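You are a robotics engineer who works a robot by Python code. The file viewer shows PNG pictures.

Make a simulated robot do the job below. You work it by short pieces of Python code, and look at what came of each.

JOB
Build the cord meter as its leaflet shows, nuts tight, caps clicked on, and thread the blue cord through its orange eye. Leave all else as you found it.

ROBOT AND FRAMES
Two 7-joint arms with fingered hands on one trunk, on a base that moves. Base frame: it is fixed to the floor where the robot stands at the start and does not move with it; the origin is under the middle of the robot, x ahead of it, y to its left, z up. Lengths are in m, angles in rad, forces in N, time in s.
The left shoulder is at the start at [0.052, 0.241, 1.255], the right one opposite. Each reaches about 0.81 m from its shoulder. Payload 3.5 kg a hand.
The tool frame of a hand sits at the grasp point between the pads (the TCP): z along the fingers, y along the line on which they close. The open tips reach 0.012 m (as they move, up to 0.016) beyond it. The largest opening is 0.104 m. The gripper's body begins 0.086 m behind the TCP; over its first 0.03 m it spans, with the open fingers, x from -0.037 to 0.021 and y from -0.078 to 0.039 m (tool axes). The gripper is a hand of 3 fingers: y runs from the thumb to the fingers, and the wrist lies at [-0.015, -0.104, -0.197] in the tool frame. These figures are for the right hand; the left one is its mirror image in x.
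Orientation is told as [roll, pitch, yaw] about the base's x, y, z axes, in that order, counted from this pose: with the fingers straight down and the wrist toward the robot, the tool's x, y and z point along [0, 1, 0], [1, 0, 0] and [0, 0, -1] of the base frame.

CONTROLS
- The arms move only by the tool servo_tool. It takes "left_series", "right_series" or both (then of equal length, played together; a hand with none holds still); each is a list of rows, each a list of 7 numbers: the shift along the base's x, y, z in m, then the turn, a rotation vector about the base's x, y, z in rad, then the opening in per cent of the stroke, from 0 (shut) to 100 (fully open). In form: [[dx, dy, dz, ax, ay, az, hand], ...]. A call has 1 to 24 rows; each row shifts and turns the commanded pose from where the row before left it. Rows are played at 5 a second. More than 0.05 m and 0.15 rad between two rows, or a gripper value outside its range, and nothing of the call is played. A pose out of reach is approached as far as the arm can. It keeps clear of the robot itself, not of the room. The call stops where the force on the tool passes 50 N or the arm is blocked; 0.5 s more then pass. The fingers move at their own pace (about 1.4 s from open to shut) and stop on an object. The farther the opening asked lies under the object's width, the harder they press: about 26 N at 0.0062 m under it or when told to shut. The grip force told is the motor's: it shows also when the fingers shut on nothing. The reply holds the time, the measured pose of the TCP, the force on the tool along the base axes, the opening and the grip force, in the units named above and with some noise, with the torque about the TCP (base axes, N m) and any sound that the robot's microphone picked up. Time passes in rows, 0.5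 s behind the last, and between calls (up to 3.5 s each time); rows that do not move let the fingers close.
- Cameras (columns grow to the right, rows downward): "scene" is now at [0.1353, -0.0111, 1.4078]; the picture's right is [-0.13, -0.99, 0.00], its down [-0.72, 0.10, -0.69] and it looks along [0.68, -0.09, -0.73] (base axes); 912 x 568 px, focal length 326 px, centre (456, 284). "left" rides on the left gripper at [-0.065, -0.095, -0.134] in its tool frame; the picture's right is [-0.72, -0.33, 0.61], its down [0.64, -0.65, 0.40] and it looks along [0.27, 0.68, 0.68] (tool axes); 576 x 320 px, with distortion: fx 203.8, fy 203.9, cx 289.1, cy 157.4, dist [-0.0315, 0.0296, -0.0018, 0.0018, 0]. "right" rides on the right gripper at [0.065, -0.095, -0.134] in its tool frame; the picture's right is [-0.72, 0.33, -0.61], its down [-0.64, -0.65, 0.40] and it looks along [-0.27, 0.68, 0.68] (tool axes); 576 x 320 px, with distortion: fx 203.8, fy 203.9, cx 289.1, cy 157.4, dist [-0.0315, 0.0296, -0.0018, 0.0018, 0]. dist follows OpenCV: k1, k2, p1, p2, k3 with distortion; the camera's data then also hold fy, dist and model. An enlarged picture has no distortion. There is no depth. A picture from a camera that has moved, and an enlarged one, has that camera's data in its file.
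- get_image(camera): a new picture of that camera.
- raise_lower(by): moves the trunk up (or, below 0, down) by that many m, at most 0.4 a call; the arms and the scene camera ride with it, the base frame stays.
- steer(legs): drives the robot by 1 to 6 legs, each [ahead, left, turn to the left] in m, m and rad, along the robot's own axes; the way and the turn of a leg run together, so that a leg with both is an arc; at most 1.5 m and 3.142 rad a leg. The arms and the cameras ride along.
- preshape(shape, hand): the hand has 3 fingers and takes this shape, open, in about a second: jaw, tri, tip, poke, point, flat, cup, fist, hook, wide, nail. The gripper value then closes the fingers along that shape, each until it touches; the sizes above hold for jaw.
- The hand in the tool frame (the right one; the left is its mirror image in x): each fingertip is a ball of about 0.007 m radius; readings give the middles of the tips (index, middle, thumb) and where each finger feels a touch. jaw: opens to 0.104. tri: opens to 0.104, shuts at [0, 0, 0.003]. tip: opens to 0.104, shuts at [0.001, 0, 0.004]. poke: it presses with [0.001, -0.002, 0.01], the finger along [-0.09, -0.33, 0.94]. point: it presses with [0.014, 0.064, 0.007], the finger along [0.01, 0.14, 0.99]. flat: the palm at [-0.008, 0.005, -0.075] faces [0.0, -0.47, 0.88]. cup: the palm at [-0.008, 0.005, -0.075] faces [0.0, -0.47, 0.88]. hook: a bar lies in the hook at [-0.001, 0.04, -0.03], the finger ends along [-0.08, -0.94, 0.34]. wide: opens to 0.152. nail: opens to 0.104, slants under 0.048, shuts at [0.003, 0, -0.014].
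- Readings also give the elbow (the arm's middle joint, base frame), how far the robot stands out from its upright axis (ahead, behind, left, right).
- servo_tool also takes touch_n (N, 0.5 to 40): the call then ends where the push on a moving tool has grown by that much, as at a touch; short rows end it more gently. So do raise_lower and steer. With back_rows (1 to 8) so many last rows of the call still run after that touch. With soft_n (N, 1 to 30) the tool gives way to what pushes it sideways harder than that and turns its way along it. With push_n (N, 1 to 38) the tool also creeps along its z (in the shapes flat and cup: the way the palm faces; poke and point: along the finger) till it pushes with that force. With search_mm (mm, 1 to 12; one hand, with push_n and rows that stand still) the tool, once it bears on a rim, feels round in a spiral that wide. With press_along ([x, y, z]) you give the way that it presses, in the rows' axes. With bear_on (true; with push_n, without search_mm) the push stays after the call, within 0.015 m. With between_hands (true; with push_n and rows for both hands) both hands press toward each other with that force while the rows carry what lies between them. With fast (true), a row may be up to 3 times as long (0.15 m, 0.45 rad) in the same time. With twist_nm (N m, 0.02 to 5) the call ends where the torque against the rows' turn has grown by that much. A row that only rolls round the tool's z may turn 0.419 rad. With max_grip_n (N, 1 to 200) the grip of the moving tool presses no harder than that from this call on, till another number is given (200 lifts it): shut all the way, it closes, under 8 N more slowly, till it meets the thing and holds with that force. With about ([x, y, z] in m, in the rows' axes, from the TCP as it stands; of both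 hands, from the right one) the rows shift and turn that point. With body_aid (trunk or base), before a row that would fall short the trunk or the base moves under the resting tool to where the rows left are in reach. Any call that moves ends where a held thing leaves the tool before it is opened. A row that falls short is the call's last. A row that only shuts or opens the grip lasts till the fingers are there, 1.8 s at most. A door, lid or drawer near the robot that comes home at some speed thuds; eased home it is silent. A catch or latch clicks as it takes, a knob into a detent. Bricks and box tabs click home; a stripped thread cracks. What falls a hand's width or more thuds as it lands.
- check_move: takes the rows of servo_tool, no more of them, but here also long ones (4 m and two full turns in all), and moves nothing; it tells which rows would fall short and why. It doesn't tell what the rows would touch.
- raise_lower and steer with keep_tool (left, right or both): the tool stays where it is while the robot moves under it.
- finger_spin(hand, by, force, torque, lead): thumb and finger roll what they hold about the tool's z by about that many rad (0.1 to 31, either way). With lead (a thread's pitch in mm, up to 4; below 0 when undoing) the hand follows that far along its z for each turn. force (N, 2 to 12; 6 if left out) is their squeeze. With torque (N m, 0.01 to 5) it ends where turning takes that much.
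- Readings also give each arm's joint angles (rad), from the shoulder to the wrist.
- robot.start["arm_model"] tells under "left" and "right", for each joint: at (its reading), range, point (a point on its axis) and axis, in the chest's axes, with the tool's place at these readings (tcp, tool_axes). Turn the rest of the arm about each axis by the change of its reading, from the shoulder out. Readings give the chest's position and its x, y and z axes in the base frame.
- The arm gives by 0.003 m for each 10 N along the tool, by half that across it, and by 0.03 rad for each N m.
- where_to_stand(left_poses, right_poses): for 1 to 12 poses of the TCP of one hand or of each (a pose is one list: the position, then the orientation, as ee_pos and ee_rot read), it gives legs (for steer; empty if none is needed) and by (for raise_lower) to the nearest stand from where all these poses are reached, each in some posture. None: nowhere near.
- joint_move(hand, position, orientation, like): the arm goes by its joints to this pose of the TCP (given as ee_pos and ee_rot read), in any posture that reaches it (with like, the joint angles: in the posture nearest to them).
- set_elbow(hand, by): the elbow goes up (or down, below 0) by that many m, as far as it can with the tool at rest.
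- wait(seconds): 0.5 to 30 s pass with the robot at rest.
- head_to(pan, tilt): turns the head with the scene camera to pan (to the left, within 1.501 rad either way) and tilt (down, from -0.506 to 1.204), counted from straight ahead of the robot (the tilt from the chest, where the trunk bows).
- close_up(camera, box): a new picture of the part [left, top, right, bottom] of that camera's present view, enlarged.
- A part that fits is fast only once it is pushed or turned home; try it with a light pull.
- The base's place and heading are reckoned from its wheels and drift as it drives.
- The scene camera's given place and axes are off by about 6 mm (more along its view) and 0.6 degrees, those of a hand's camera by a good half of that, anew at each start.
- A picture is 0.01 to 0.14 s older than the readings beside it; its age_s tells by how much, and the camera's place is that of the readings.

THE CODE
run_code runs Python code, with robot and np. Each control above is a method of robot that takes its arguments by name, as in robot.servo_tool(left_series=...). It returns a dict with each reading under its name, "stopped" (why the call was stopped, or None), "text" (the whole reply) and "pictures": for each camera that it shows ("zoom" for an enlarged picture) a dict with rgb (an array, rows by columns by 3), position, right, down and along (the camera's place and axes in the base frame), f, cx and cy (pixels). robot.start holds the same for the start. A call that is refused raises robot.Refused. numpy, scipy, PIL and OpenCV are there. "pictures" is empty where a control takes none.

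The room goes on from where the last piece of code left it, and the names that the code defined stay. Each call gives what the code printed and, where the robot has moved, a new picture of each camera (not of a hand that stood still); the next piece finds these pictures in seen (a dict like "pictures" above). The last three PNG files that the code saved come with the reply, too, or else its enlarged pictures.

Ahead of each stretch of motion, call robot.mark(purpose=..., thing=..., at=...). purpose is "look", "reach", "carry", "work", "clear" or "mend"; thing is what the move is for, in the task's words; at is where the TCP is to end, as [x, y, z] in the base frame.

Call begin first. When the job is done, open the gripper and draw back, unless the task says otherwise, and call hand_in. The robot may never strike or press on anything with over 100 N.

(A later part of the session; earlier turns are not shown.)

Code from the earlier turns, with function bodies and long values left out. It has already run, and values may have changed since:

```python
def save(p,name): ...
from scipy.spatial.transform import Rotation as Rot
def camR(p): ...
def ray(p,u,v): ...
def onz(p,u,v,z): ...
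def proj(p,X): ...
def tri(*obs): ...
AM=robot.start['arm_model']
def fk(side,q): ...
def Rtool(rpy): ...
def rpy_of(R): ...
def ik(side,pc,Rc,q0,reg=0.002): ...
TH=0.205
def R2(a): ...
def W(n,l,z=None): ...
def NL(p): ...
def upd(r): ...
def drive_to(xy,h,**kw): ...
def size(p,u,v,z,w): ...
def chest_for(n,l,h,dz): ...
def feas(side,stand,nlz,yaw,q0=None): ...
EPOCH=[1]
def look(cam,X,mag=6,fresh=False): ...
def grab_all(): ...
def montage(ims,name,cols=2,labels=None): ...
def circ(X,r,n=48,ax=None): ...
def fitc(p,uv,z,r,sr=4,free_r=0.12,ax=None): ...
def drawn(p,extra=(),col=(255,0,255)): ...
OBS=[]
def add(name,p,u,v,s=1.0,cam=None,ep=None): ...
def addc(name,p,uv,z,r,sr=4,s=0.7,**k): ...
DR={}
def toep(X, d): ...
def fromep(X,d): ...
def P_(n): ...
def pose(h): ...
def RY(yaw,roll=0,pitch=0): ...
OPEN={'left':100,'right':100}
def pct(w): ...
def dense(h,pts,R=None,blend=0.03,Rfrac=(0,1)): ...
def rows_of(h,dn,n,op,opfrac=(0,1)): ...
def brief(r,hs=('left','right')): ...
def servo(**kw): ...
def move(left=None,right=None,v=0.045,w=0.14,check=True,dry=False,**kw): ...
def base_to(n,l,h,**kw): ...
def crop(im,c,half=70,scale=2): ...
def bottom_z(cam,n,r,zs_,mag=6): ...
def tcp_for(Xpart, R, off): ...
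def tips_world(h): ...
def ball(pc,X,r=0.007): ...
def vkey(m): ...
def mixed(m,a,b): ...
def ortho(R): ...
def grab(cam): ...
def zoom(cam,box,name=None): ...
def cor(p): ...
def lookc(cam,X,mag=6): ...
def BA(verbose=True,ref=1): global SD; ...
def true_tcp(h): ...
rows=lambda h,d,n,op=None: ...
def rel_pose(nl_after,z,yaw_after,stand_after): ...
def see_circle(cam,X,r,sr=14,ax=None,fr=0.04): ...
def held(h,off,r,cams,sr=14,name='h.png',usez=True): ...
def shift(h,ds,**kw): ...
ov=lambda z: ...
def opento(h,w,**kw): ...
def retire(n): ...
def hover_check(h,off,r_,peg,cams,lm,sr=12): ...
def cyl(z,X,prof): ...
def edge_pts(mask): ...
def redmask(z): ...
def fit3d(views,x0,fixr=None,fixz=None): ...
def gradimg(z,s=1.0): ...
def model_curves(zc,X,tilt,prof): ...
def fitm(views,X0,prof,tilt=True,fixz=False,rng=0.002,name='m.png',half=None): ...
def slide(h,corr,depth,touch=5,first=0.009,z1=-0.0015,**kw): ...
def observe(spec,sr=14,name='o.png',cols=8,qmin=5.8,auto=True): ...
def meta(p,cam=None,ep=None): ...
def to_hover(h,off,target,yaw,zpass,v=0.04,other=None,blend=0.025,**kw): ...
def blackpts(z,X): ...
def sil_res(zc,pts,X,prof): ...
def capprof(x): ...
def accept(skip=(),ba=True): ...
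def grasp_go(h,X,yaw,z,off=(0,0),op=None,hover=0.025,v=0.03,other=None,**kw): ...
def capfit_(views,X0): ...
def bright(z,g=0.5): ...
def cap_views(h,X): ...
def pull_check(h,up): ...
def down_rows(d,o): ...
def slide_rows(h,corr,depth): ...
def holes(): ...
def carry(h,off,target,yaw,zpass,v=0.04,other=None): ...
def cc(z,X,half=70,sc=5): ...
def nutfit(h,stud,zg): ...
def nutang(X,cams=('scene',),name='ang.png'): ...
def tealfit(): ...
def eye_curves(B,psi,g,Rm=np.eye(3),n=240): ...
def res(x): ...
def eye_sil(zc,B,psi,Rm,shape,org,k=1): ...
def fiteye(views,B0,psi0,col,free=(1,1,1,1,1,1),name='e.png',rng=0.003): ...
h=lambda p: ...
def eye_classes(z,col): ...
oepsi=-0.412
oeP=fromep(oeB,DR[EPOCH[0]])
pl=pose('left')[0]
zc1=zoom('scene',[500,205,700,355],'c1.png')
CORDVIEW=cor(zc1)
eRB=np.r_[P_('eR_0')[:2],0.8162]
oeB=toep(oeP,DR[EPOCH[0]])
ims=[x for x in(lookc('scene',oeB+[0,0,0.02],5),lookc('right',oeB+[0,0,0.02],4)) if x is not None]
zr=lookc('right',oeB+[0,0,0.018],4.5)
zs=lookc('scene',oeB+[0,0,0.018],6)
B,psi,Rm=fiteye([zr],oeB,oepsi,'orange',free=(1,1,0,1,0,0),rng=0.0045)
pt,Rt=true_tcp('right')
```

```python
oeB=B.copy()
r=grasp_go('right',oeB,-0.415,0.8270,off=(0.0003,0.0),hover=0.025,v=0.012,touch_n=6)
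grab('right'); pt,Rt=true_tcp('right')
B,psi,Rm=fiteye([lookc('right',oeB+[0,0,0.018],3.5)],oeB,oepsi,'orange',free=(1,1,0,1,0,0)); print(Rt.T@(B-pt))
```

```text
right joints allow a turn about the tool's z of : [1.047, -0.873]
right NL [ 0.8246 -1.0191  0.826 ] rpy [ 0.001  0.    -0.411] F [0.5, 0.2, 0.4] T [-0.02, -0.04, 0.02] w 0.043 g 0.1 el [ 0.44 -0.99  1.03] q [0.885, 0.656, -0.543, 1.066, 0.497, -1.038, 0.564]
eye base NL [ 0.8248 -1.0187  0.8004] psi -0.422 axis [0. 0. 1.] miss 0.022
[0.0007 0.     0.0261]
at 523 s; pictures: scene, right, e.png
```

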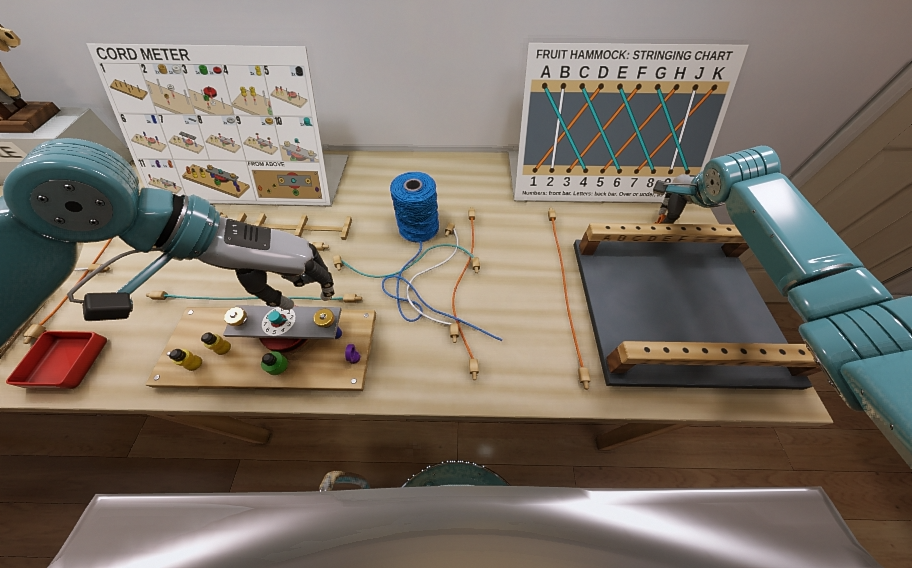

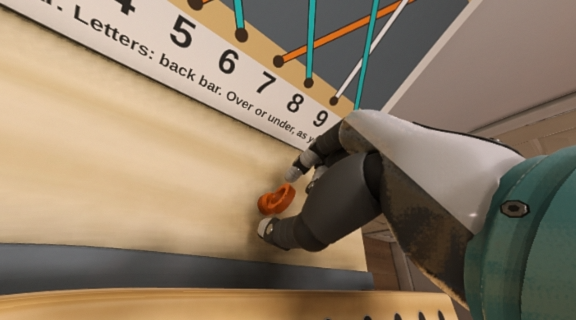

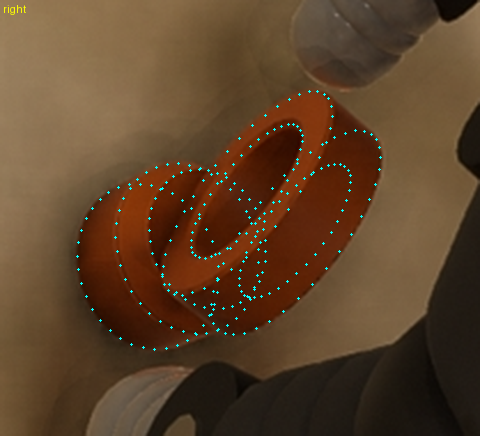

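```python
r=servo(right_series=[[0,0,0,0,0,0,0]],max_grip_n=8); brief(r,['right']); print(r['right_fingertips'])
grab('right'); pt,Rt=true_tcp('right')
B,psi,Rm=fiteye([lookc('right',oeB+[0,0,0.018],3.5)],B,psi,'orange',free=(1,1,0,1,1,1)); offO=Rt.T@(B-pt); print(offO)
```

```text
left_mean force : [0.02, -0.07, 0.15]
right_mean force : [-0.05, -0.04, 0.01]
right_touch : [[0.0005, 0.015, 0.0008], None, [0.0001, -0.0125, -0.0003]]
right joints allow a turn about the tool's z of : [1.047, -0.873]
right NL [ 0.8246 -1.0191  0.8262] rpy [ 0.001  0.    -0.411] F [-0.5, 1.0, 0.5] T [0.02, -0.03, 0.0] w 0.0246 g 7.8 el [ 0.44 -0.99  1.03] q [0.885, 0.656, -0.543, 1.068, 0.497, -1.038, 0.565]
[[0.0009, 0.0178, 0.0025], [-0.0094, -0.0036, -0.0523], [-0.0009, -0.0168, 0.0039]]
eye base NL [ 0.8263 -1.0205  0.8004] psi -0.405 axis [ 0.0301 -0.0281  0.9992] miss 0.117
[-0.0005  0.0021  0.0262]
at 525 s; pictures: scene, right, e.png
```

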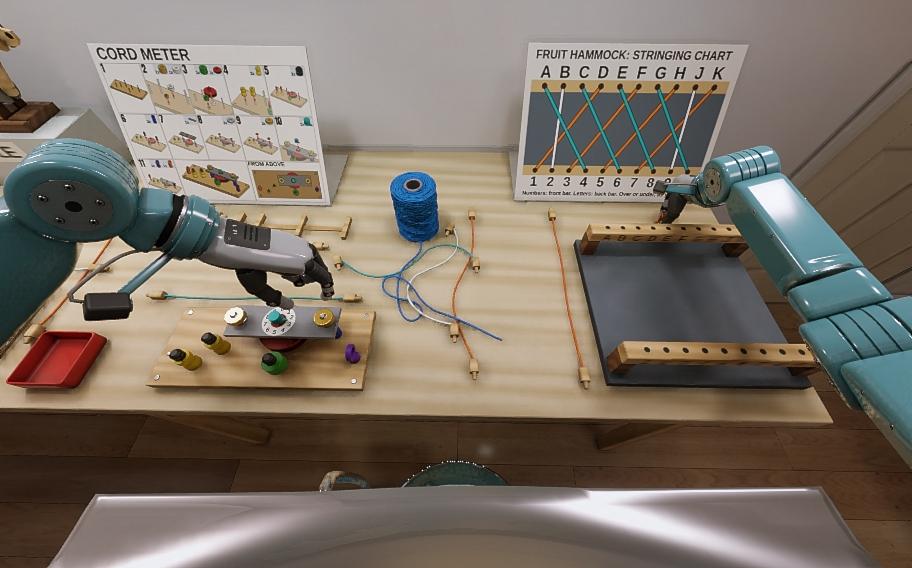

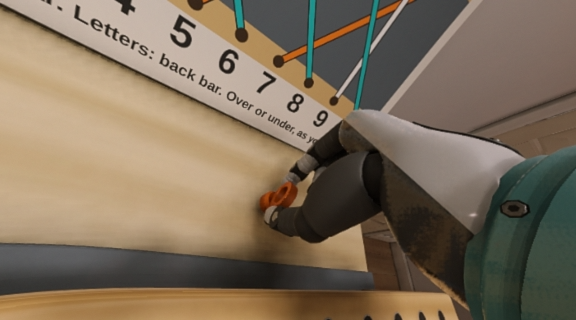

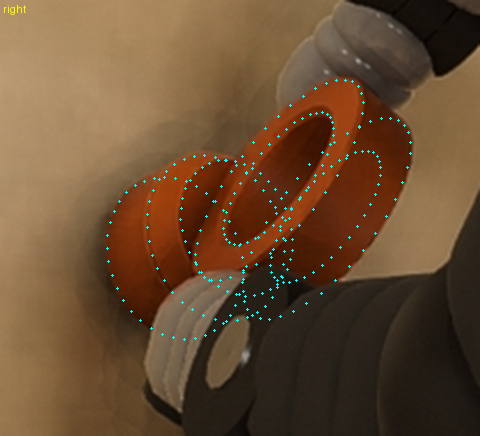

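```python
robot.mark(purpose='carry',thing='orange eye onto the left peg',at=list(map(float,P_('eL')+[0,0,0.032])))
pr=pose('right')[0]
r=move(right=dict(pts=[pr+[0,0,0.135],W(0.60,-0.70,0.96)],R=RY(0.0),Rfrac=(0.25,1),blend=0.035),v=0.04)
print(r['right_touch'],r['right_width'])
r=base_to(0.19,-0.12,0)
observe({'scene':['scrFL','scrFR','eL','scrBR','scrBL','sL','sR'],'left':['scrFL','eL','scrBL','sL'],'right':['scrFL','eL','scrBL']},sr=18)
pt,Rt=true_tcp('right'); B0=pt+Rt@offO
B,psi,Rm=fiteye([v for v in(lookc('right',B0+[0,0,0.018],3.5),lookc('left',B0+[0,0,0.018],6)) if v is not None],B0,0.0,'orange'); print(Rt.T@(B-pt))
```

```text
right_touch : [[-0.0002, 0.0144, 0.0012], None, [-0.0004, -0.0117, 0.0004]]
right joints allow a turn about the tool's z of : [1.396, -4.363]
right NL [ 0.599  -0.7002  0.9592] rpy [-0.004  0.    -0.006] F [-0.3, 0.4, -0.3] T [-0.02, 0.0, 0.0] w 0.0238 g 8.5 el [ 0.46 -0.95  1.02] q [0.902, 0.541, -0.92, 2.396, 0.459, -1.99, 1.166]
[[-0.0002, 0.0144, 0.0012], None, [-0.0004, -0.0117, 0.0004]] 0.0238
base [ 0.1899 -0.1112] -0.001 t 531.8
right_touch : [[0.001, 0.0133, 0.0009], None, [-0.0007, -0.0121, -0.0017]]
left NL [0.5597 0.0887 0.9555] rpy [-0.006  0.003 -1.293] F [0.0, 0.4, 0.3] T [-0.01, -0.02, -0.01] w 0.0344 g 0.0 el [0.36 0.38 1.05] q [0.585, 0.988, -0.405, 2.264, 1.482, -1.389, -0.391]
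right NL [ 0.6055 -0.2357  0.9598] rpy [-0.004  0.    -0.004] F [-0.6, -0.7, -0.4] T [-0.01, 0.03, 0.02] w 0.0256 g 8.6 el [ 0.46 -0.49  1.02] q [0.901, 0.541, -0.92, 2.398, 0.459, -1.988, 1.162]
drop sL left 9.3
drop eL left 1.98
ep 11 [-4.53  0.39  0.01  0.   -0.   -7.91] rms mm 0.03 worst [('scrBL', 'left', 0.04), ('scrFL', 'left', 0.02)]
eye base NL [ 0.605  -0.2349  0.9382] psi 0.001 axis [0.008  0.03   0.9995] miss 0.193
[ 0.0002 -0.0002  0.022 ]
at 532 s; pictures: scene, right, left, o.png, e.png
```

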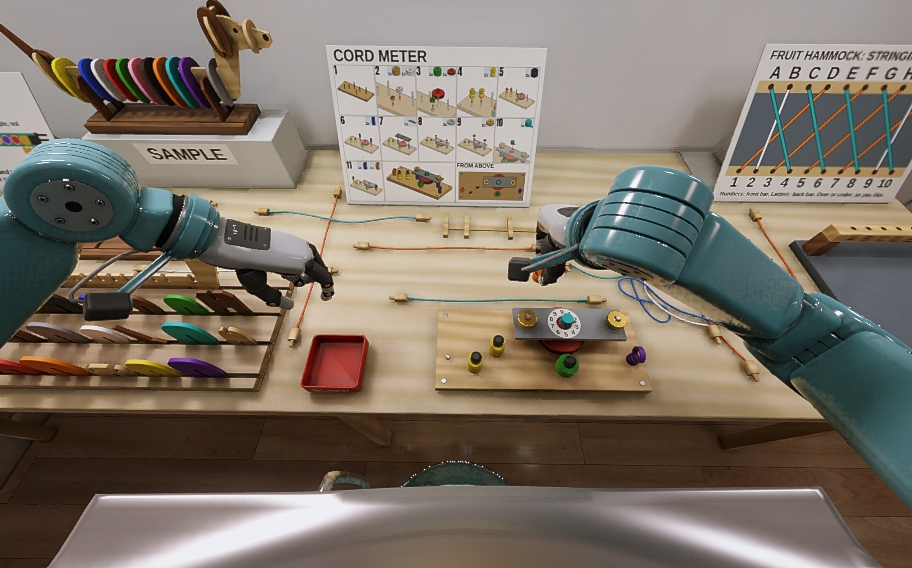

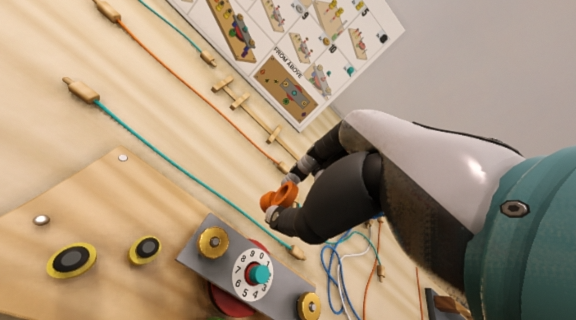

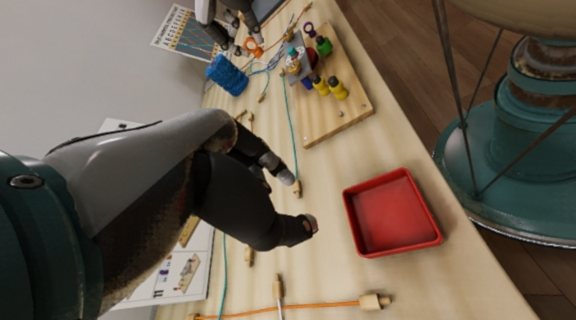

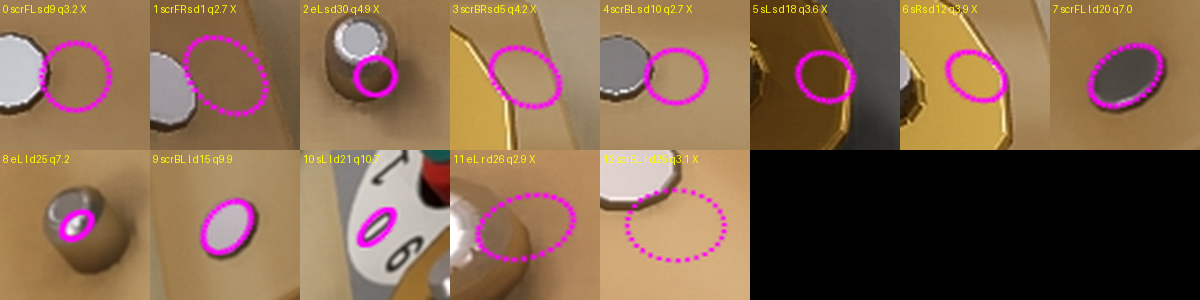

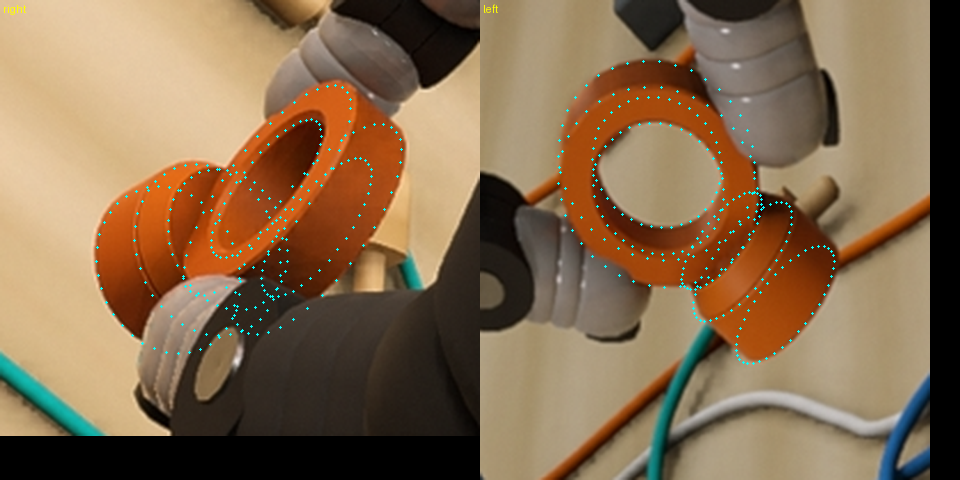

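```python
OBS[:]=[o for o in OBS if not(o[1]['ep']==11 and o[0] in('eL','sL'))]
observe({'scene':['scrFL','scrFR','eL','scrBL','sL','sR'],'left':['scrFL','scrBL'],'right':['eL','scrBL']},sr=18)
observe({'scene':['scrFL','scrFR','eL','scrBL','sL','sR'],'left':['scrFL','eL','scrBL'],'right':['eL','scrBL','sL']},sr=10)
print(NL(P_('eL')))
```

```text
ep 11 [-3.4   1.03 -0.02  0.   -0.01 -4.91] rms mm 0.13 worst [('eL', 'scene', 0.28), ('scrBL', 'scene', 0.2), ('sL', 'scene', 0.17)]
drop eL left 2.34
ep 11 [-3.43  1.13 -0.05 -0.01 -0.02 -4.96] rms mm 0.13 worst [('eL', 'scene', 0.3), ('eL', 'scene', 0.27), ('scrBL', 'scene', 0.2)]
[ 0.5284 -0.099   0.8252]
at 532 s; pictures: o.png
```

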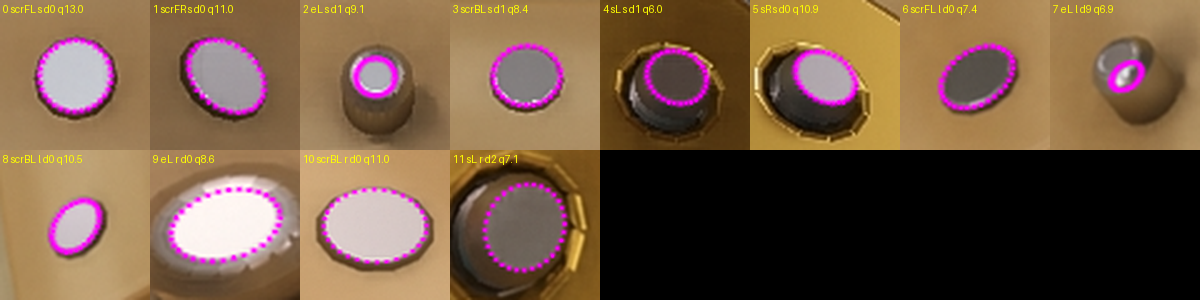

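```python
pt,Rt=true_tcp('right'); B0=pt+Rt@offO
B,psi,Rm=fiteye([lookc('right',B0+[0,0,0.018],3.5),lookc('left',B0+[0,0,0.018],6)],B0,0.0,'orange'); offO=Rt.T@(B-pt); print(offO)
pr=pose('right')[0]; Rn=RY(-0.02); d=P_('eL')+[0,0,0.007]-Rn@offO-pt; e=pr+d; top=e.copy(); top[2]=0.915
r=move(right=dict(pts=[top,e],R=Rn,blend=0.03),v=0.035)
observe({'right':['scrFL','scrBL','sL'],'left':['scrFL','scrBL'],'scene':['scrFL','scrFR','sR']})
pt,Rt=true_tcp('right'); B0=pt+Rt@offO
B,psi,Rm=fiteye([lookc('right',B0+[0,0,0.018],3.5),lookc('left',B0+[0,0,0.018],6)],B0,0.0,'orange')
print('off',Rt.T@(B-pt),'err',NL(P_('eL')-B))
montage([lookc('right',B0,3.5),lookc('left',B0,6)],'a.png',2)
```

```text
eye base NL [ 0.6056 -0.2355  0.9373] psi 0.001 axis [0.0296 0.0179 0.9994] miss 0.172
[-0.0002  0.0007  0.0232]
NOT MOVED: right hand would fall short: row 6, 7, 8 (row 6: the arm would meet the robot's body; short by 0.011 m and 0.0 rad; the last pose is in reach with the trunk moved by 0.05 m; with body_aid the robot looks for a place from which the rows are in reach)
right fingertips at the last pose, as now bent (base frame): [[0.555, 0.014, 0.852], [0.537, 0.002, 0.914], [0.521, 0.008, 0.853]]
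Traceback (most recent call last):
  File "code190", line 4, in <module>
    r=move(right=dict(pts=[top,e],R=Rn,blend=0.03),v=0.035)
  File "code24", line 51, in move
    if 'every row is in reach' not in c: print('NOT MOVED:',c); raise RuntimeError('reach')
                                                                ^^^^^^^^^^^^^^^^^^^^^^^^^^^
RuntimeError: reach
at 532 s; pictures: scene, e.png
```

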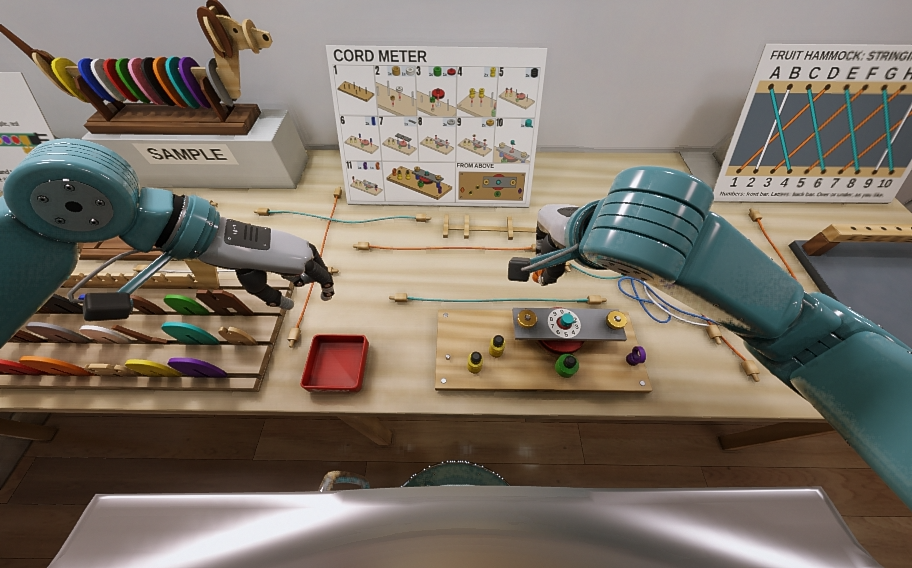

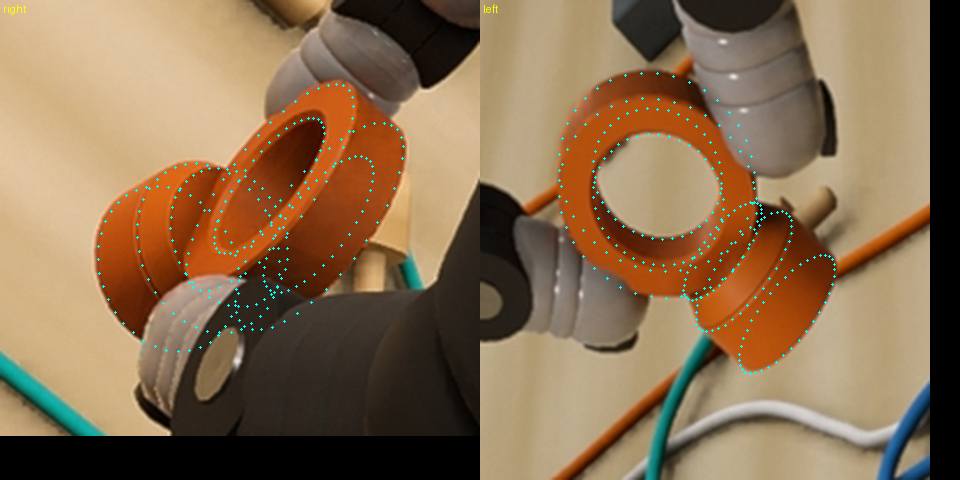

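```python
CP=[(302,135),(303,165),(290,195),(268,225),(256,255),(256,290),(262,325),(275,360),(295,395),(320,422),(348,433),(372,422),(378,398),(362,377),(335,362),(300,354),(265,345),(230,330),(206,310),(203,285),(220,268),(255,268),(290,285),(320,312),(350,345),(385,372),(430,395),(490,413),(545,435),(620,467),(712,502)]
ep2=lambda X,e0: toep(fromep(X,DR[e0]),DR[EPOCH[0]])
Cw=np.array([ep2(onz(CORDVIEW,u,v,0.803),9) for u,v in CP])
from scipy.interpolate import splprep,splev
tck,_=splprep(Cw[:,:2].T,s=0); Q=np.array(splev(np.linspace(0,1,600),tck)).T
print('length',np.linalg.norm(np.diff(Q,axis=0),axis=1).sum()); print(NL(Cw[0]),NL(Cw[-2]),NL(Cw[-1]))
for n in('eL','y1','y2','sL','sR','scrBL','scrFL','scrBR'): print(n,NL(P_(n)))
zoom('scene',[425,295,577,400],'a.png')
z=lookc('left',Cw[0]+[0,0,0.03],6); save(z,'b.png')
```

```text
length 0.6270941100545921
[ 0.785  -0.5022  0.8031] [ 0.5781 -0.6146  0.8031] [ 0.5598 -0.6517  0.803 ]
eL [ 0.5284 -0.099   0.8252]
y1 [ 0.5134 -0.1426  0.857 ]
y2 [ 0.5405 -0.1792  0.8569]
sL [ 0.5682 -0.2238  0.8856]
sR [ 0.5654 -0.3636  0.8856]
scrBL [ 0.6084 -0.0947  0.8175]
scrFL [ 0.4906 -0.0923  0.8176]
scrBR [ 0.602  -0.4103  0.8176]
at 532 s; pictures: a.png, b.png
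```

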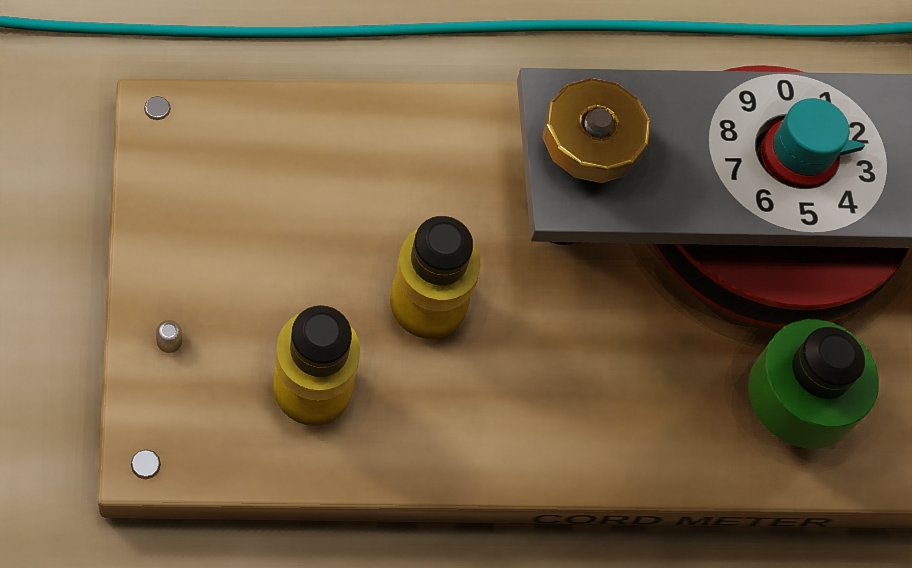

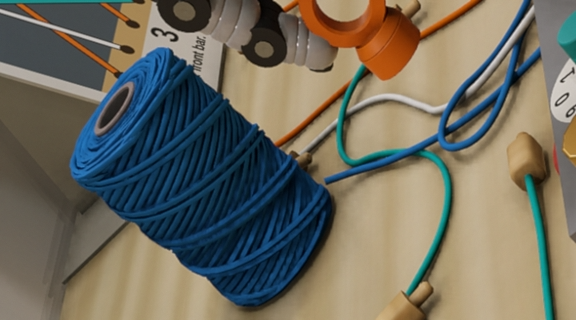

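```python
def PZ(n,l,z,yaw,roll=0,pitch=0): return list(map(float,W(n,l,z)))+[float(roll),float(pitch),float(TH+yaw)]
Rp=[PZ(0.528,-0.099,0.838,-0.02),PZ(0.528,-0.099,0.90,-0.02)]
Rt_=[PZ(0.552,-0.14,0.846,0.5,0.35,0.35),PZ(0.536,-0.114,0.846,0.5,0.35,0.35)]
Lp=[PZ(0.522,-0.085,0.842,0.0,-0.6,0),PZ(0.52,0.0,0.83,0.0,-0.4,0)]
Ck=[PZ(0.575,-0.62,0.812,2.69),PZ(0.575,-0.62,0.9,2.69)]
for nm,kw in[('eye',dict(right_poses=Rp)),('eye+thread',dict(right_poses=Rp+Rt_,left_poses=Lp)),('thread',dict(right_poses=Rt_,left_poses=Lp)),('all',dict(right_poses=Rp+Rt_+Ck,left_poses=Lp)),('cord',dict(right_poses=Ck))]:
    print(nm,robot.where_to_stand(**kw)['text'])
for st in[(0.19,-0.11,0,0.0),(0.15,-0.11,0,-0.06),(0.15,-0.2,0,-0.06),(0.17,-0.2,0,-0.02)]:
    print(st,feas('right',st,(0.575,-0.62,0.812),2.69,q0=np.array([0.8,0.9,-0.6,1.0,1.5,-0.6,-2.0])))
print(AM['right']['range'])
```

```text
eye legs: []
by: 0.1
eye+thread legs: []
by: 0.1
thread legs: []
by: 0.0
all legs: [[0.0, -0.15, 0.0]]
by: 0.0
cord legs: []
by: -0.2
(0.19, -0.11, 0, 0.0) e0.004 m0.00 q4=0.53 el[ 0.44 -0.54  1.13]
(0.15, -0.11, 0, -0.06) e0.008 m0.00 q4=0.45 el[ 0.43 -0.54  1.1 ]
(0.15, -0.2, 0, -0.06) e0.000 m0.25 q4=0.88 el[ 0.42 -0.64  1.11]
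(0.17, -0.2, 0, -0.02) e0.000 m0.31 q4=0.90 el[ 0.42 -0.64  1.13]
[[-1.15192, 2.96706], [-0.40143, 2.56563], [-2.56563, 2.56563], [0.03491, 2.51327], [-2.86234, 2.86234], [-2.00713, 2.00713], [-3.00197, 3.00197]]
at 532 s; pictures: scene
```

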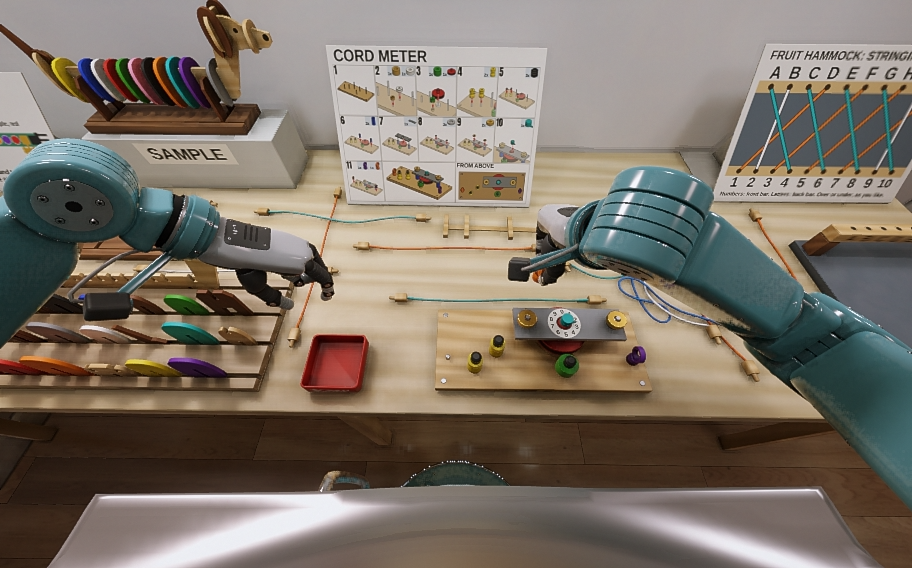

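```python
def seq_rows(h,poses,db=(0,0,0)):
    p,R=pose(h); out=[]
    for (n,l,z,yaw,roll,pitch) in poses:
        q=W(n-db[0],l-db[1],z-db[2]); Rn=RY(yaw,roll,pitch); out.append(list(map(float,np.r_[q-p,Rot.from_matrix(Rn@R.T).as_rotvec(),OPEN[h]]))); p,R=q,Rn
    return out
SR=[(0.528,-0.099,0.91,-0.02,0,0),(0.528,-0.099,0.834,-0.02,0,0),(0.528,-0.099,0.92,0,0,0),(0.58,-0.35,0.94,1.3,0,0),(0.575,-0.62,0.88,2.69,0,0),(0.575,-0.62,0.81,2.69,0,0),(0.60,-0.58,0.92,2.4,0,0),(0.68,-0.4,0.93,1.5,0,0),(0.66,-0.2,0.9,0.6,0.2,0.2),(0.552,-0.14,0.846,0.5,0.35,0.35),(0.536,-0.114,0.846,0.5,0.35,0.35)]
SL=[(0.52,0.0,0.88,0,-0.5,0),(0.522,-0.085,0.842,0.0,-0.6,0),(0.52,0.02,0.83,0.0,-0.4,0)]
for db in[(0,0,0.06),(-0.04,-0.09,0),(-0.03,-0.06,0),(-0.05,-0.06,0),(-0.05,-0.12,0),(0,-0.15,0),(-0.02,-0.1,0.03)]:
    print(db,'R:',robot.check_move(right_series=seq_rows('right',SR,db))['text'].split('\n')[0][:260])
    print('     L:',robot.check_move(left_series=seq_rows('left',SL,db))['text'].split('\n')[0][:200])
```

```text
(0, 0, 0.06) R: right hand would fall short: row 1, 3 (row 1: the arm would meet the robot's body; short by 0.007 m and 0.0 rad; another posture of the arm reaches the last pose; with body_aid the robot looks for a place from which the rows are in reach)
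     L: every row is in reach
(-0.04, -0.09, 0) R: every row is in reach
     L: every row is in reach
(-0.03, -0.06, 0) R: every row is in reach
     L: every row is in reach
(-0.05, -0.06, 0) R: every row is in reach
     L: every row is in reach
(-0.05, -0.12, 0) R: every row is in reach
     L: every row is in reach
(0, -0.15, 0) R: every row is in reach
     L: every row is in reach
(-0.02, -0.1, 0.03) R: every row is in reach
     L: every row is in reach
at 532 s; pictures: scene
```

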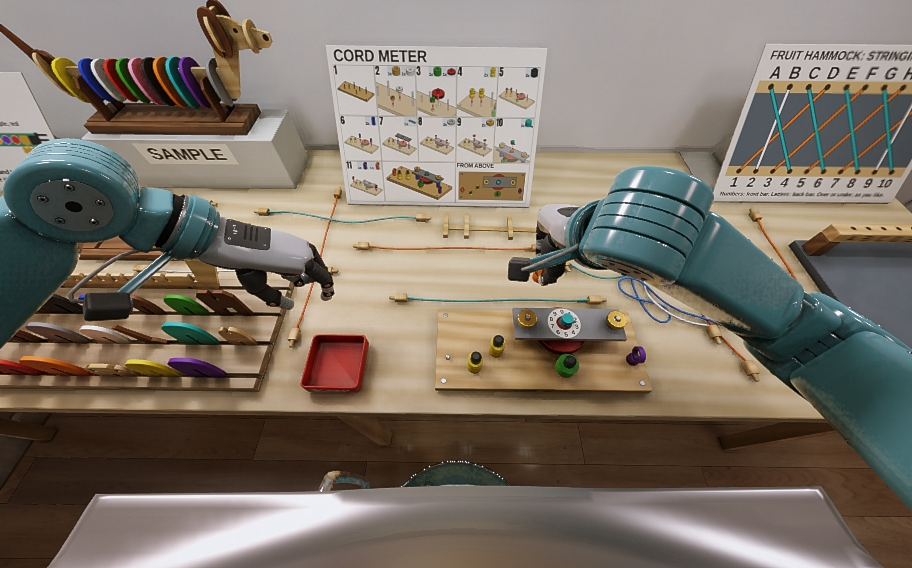

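```python
r=base_to(0.15,-0.2,0,keep_tool='both')
observe({'scene':['scrFL','scrFR','eL','scrBL','sL','sR'],'right':['eL','scrBL','sL']},sr=18)
```

```text
base [ 0.1522 -0.1999] 0.0 t 534.6
right_touch : [[0.0001, 0.014, 0.0008], None, [0.0005, -0.0116, -0.0014]]
left NL [0.5623 0.0888 0.9575] rpy [-0.006  0.003 -1.293] F [0.8, 0.2, 0.1] T [-0.01, -0.01, 0.01] w 0.0344 g 0.0 el [0.3  0.31 1.08] q [0.55, 1.096, -0.291, 1.984, 1.667, -1.41, -0.73]
right NL [ 0.6056 -0.2345  0.9597] rpy [-0.004  0.    -0.004] F [0.4, -0.9, 0.2] T [-0.01, -0.04, -0.02] w 0.0256 g 7.6 el [ 0.46 -0.49  1.02] q [1.016, 0.246, -1.031, 2.087, 0.358, -1.979, 1.164]
ep 12 [-3.27  0.32 -0.04  0.   -0.01 -4.91] rms mm 0.16 worst [('eL', 'scene', 0.35), ('scrBL', 'scene', 0.21), ('sL', 'scene', 0.16)]
at 535 s; pictures: scene, o.png
```

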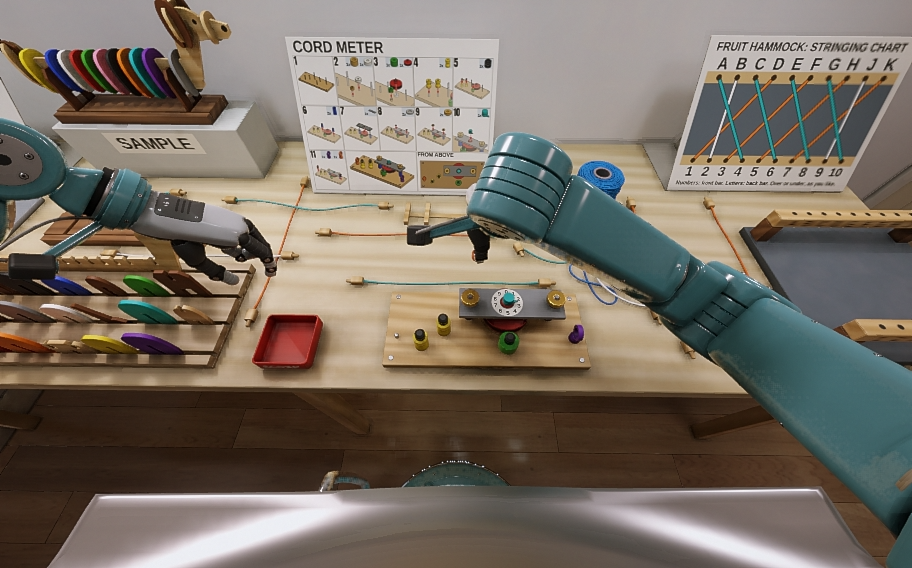

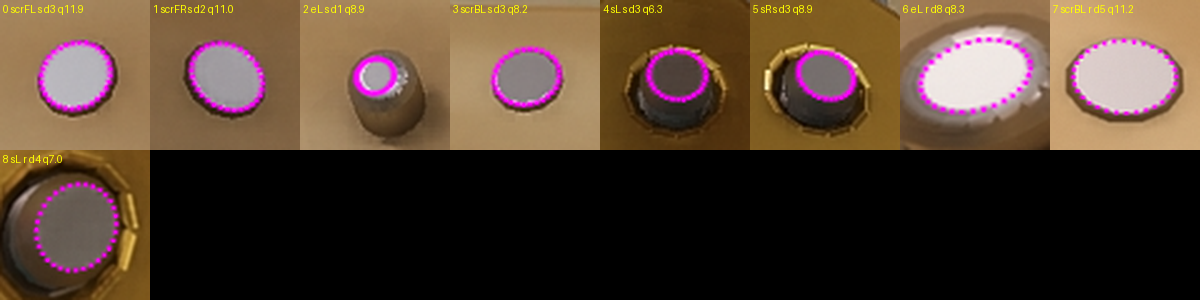

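```python
pt,Rt=true_tcp('right')
pr=pose('right')[0]; Rn=RY(-0.02); d=P_('eL')+[0,0,0.007]-Rn@offO-pt; e=pr+d; top=e.copy(); top[2]=0.915
r=move(right=dict(pts=[top,e],R=Rn,blend=0.03),v=0.035)
observe({'right':['scrFL','scrBL','sL'],'left':['scrFL','scrBL','scrFR'],'scene':['scrFL','scrFR','sR']})
pt,Rt=true_tcp('right'); B0=pt+Rt@offO
B,psi,Rm=fiteye([lookc('right',B0+[0,0,0.018],3.5),lookc('left',B0+[0,0,0.018],6)],B0,0.0,'orange')
print('off',Rt.T@(B-pt),'err',NL(P_('eL')-B))
montage([lookc('right',B0,3.5),lookc('left',B0,6)],'a.png',2)
```

```text
right_touch : [[-0.0002, 0.0144, 0.0015], None, [0.0006, -0.0122, -0.0013]]
right joints allow a turn about the tool's z of : [0.873, -1.571]
right NL [ 0.5275 -0.0975  0.8557] rpy [ 0.    -0.002 -0.024] F [-0.2, 1.0, 1.2] T [0.03, 0.02, 0.01] w 0.0254 g 8.1 el [ 0.47 -0.39  1.04] q [1.162, -0.086, -1.639, 1.765, 0.401, -1.819, 1.761]
ep 12 [-3.14  0.63  0.01  0.03 -0.02 -5.25] rms mm 0.13 worst [('eL', 'scene', 0.35), ('scrBL', 'scene', 0.2), ('sL', 'scene', 0.17)]
eye base NL [ 0.5284 -0.0986  0.8331] psi -0.027 axis [0.0459 0.0046 0.9989] miss 0.099
off [0.0003 0.0003 0.0229] err [ 0.0002 -0.0009 -0.0079]
at 537 s; pictures: scene, right, o.png, e.png, a.png
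```

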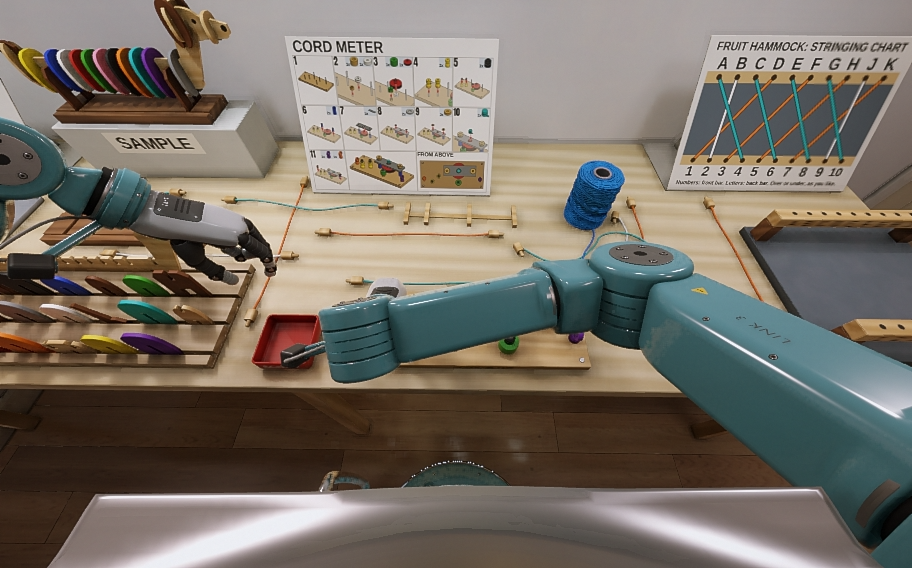

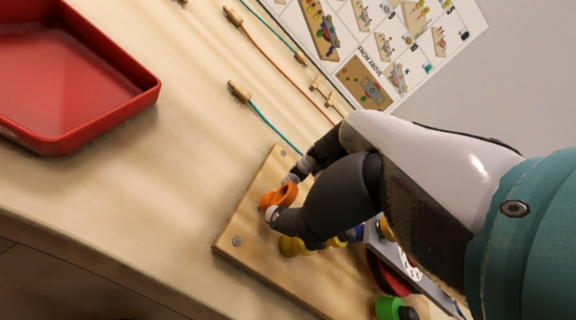

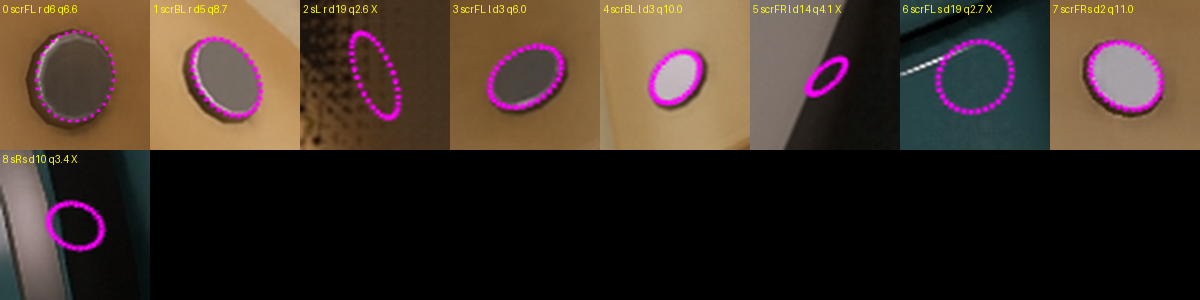

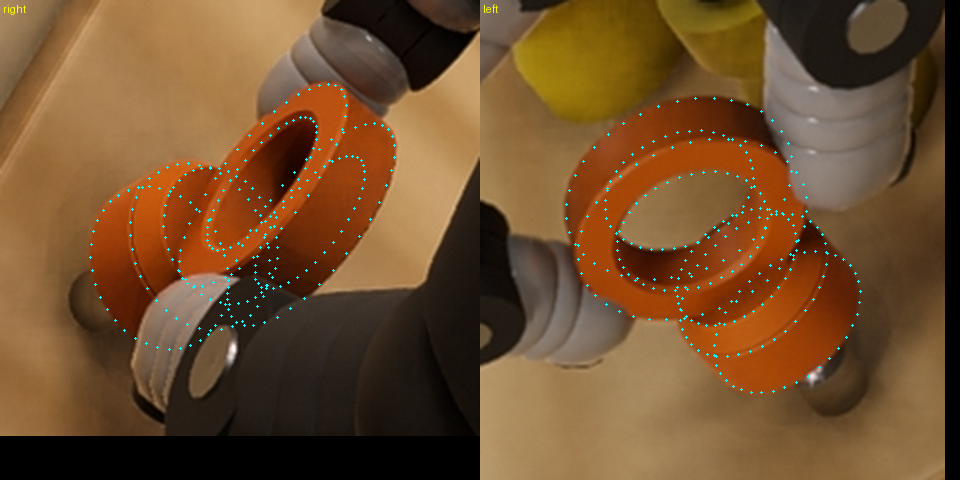

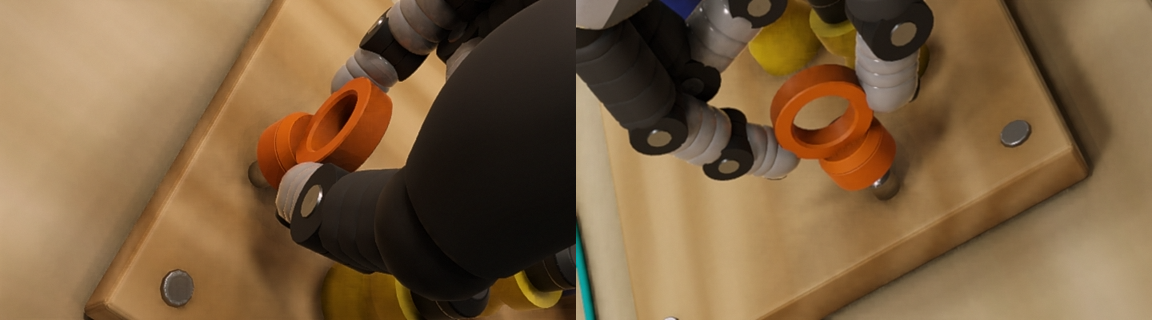

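```python
offO=Rt.T@(B-pt)
c=W(0.0002-0.0007,-0.0009); rv=W(0,-0.03,0)
rr=[[c[0],c[1],-0.002,rv[0],rv[1],0,0]]+rows('right',[0,0,-0.009],3)+rows('right',[0,0,-0.009],2)+rows('right',[0,0,-0.002],1)
z0=pose('right')[0][2]; r=servo(right_series=rr,touch_n=7); brief(r,['right']); print(z0-pose('right')[0][2])
observe({'right':['scrFL','scrBL']}); grab('left')
pt,Rt=true_tcp('right'); B0=pt+Rt@offO
B,psi,Rm=fiteye([lookc('right',B0+[0,0,0.018],3.5),lookc('left',B0+[0,0,0.018],6)],B0,0.0,'orange')
print('off',Rt.T@(B-pt),'err',NL(P_('eL')-B))
```

```text
right_touch : [[0.0003, 0.0109, 0.0008], None, [-0.0005, -0.0103, 0.0009]]
right joints allow a turn about the tool's z of : [0.873, -1.571]
heard : snap
right NL [ 0.5279 -0.1006  0.8338] rpy [ 0.    -0.027 -0.024] F [-0.1, -0.1, 2.8] T [-0.02, 0.02, -0.02] w 0.023 g 8.1 el [ 0.46 -0.39  1.02] q [1.084, -0.075, -1.649, 1.737, 0.291, -1.796, 1.733]
0.02190000000000003
ep 12 [-3.26  0.62  0.01  0.03 -0.03 -5.25] rms mm 0.13 worst [('eL', 'scene', 0.35), ('scrBL', 'scene', 0.2), ('sL', 'scene', 0.17)]
eye base NL [ 0.5287 -0.0993  0.8183] psi -0.041 axis [-0.0033 -0.      1.    ] miss 0.119
off [0.0013 0.0003 0.0161] err [-0.0003 -0.0002  0.0069]
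at 538 s; pictures: scene, right, o.png, e.png
```

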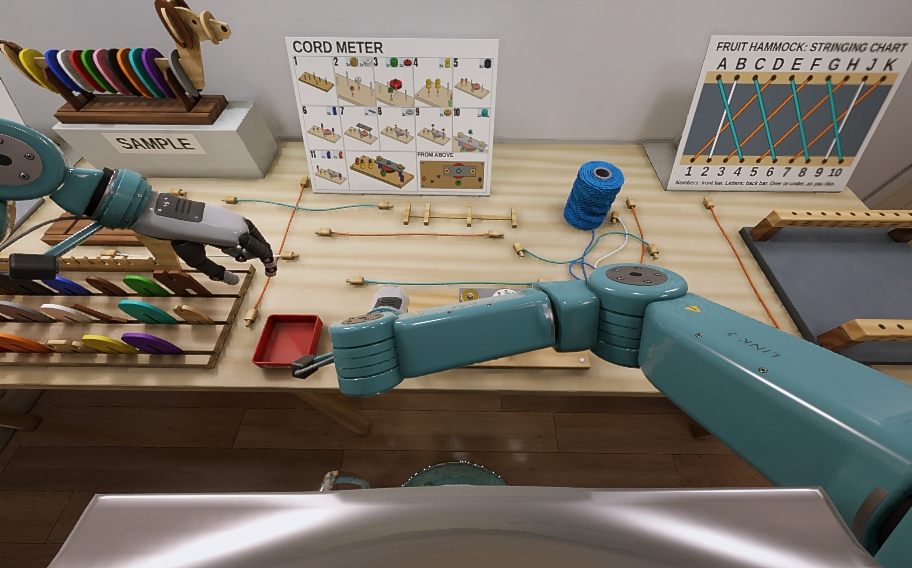

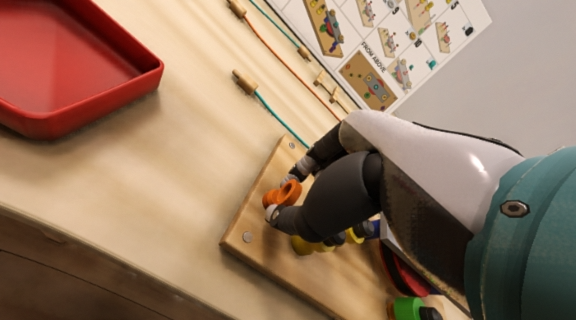

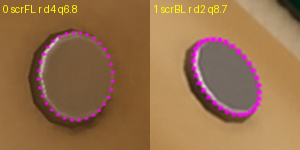

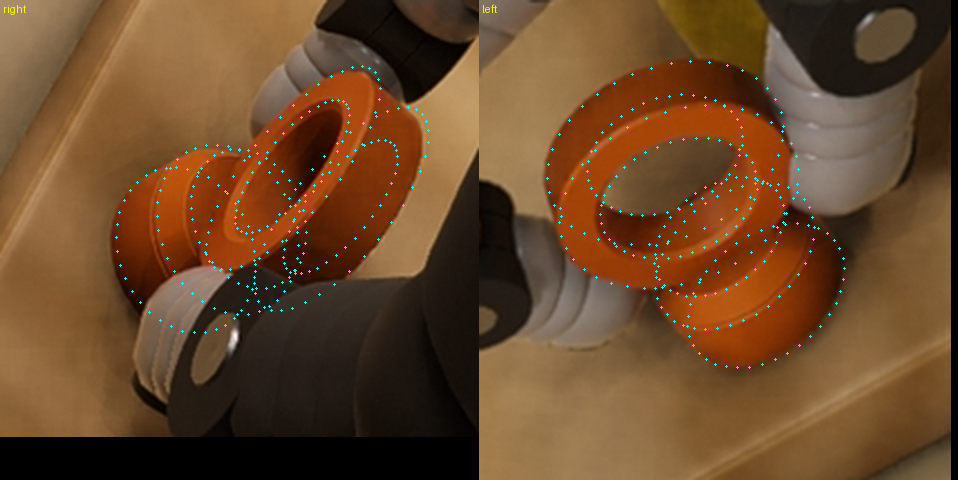

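```python
robot.mark(purpose='work',thing='orange eye: light pull check',at=list(map(float,pose('right')[0]+[0,0,0.003])))
f=pull_check('right',0.0045); print(f)
observe({'right':['scrFL','scrBL']}); grab('left')
B0=np.r_[P_('eL')[:2],0.8168]
B,psi,Rm=fiteye([lookc('right',B0+[0,0,0.018],3.5),lookc('left',B0+[0,0,0.018],6)],B0,-0.03,'orange')
```

```text
left_mean force : [0.19, -0.11, -0.01]
right_mean force : [-0.1, 0.68, -4.41]
right_touch : [[0.0, 0.0118, 0.0007], None, [0.0015, -0.0108, -0.0002]]
right joints allow a turn about the tool's z of : [0.873, -1.571]
right NL [ 0.5264 -0.1007  0.8352] rpy [ 0.    -0.026 -0.021] F [0.7, 0.6, -4.6] T [0.0, 0.0, 0.03] w 0.0229 g 7.3 el [ 0.46 -0.39  1.03] q [1.084, -0.075, -1.646, 1.744, 0.293, -1.801, 1.733]
-4.41
ep 12 [-3.37  0.71 -0.    0.03 -0.03 -4.99] rms mm 0.12 worst [('eL', 'scene', 0.35), ('scrBL', 'scene', 0.2), ('sL', 'scene', 0.17)]
eye base NL [ 0.5288 -0.0994  0.8181] psi -0.041 axis [-0.0062  0.0021  1.    ] miss 0.124
at 540 s; pictures: scene, o.png, e.png
```

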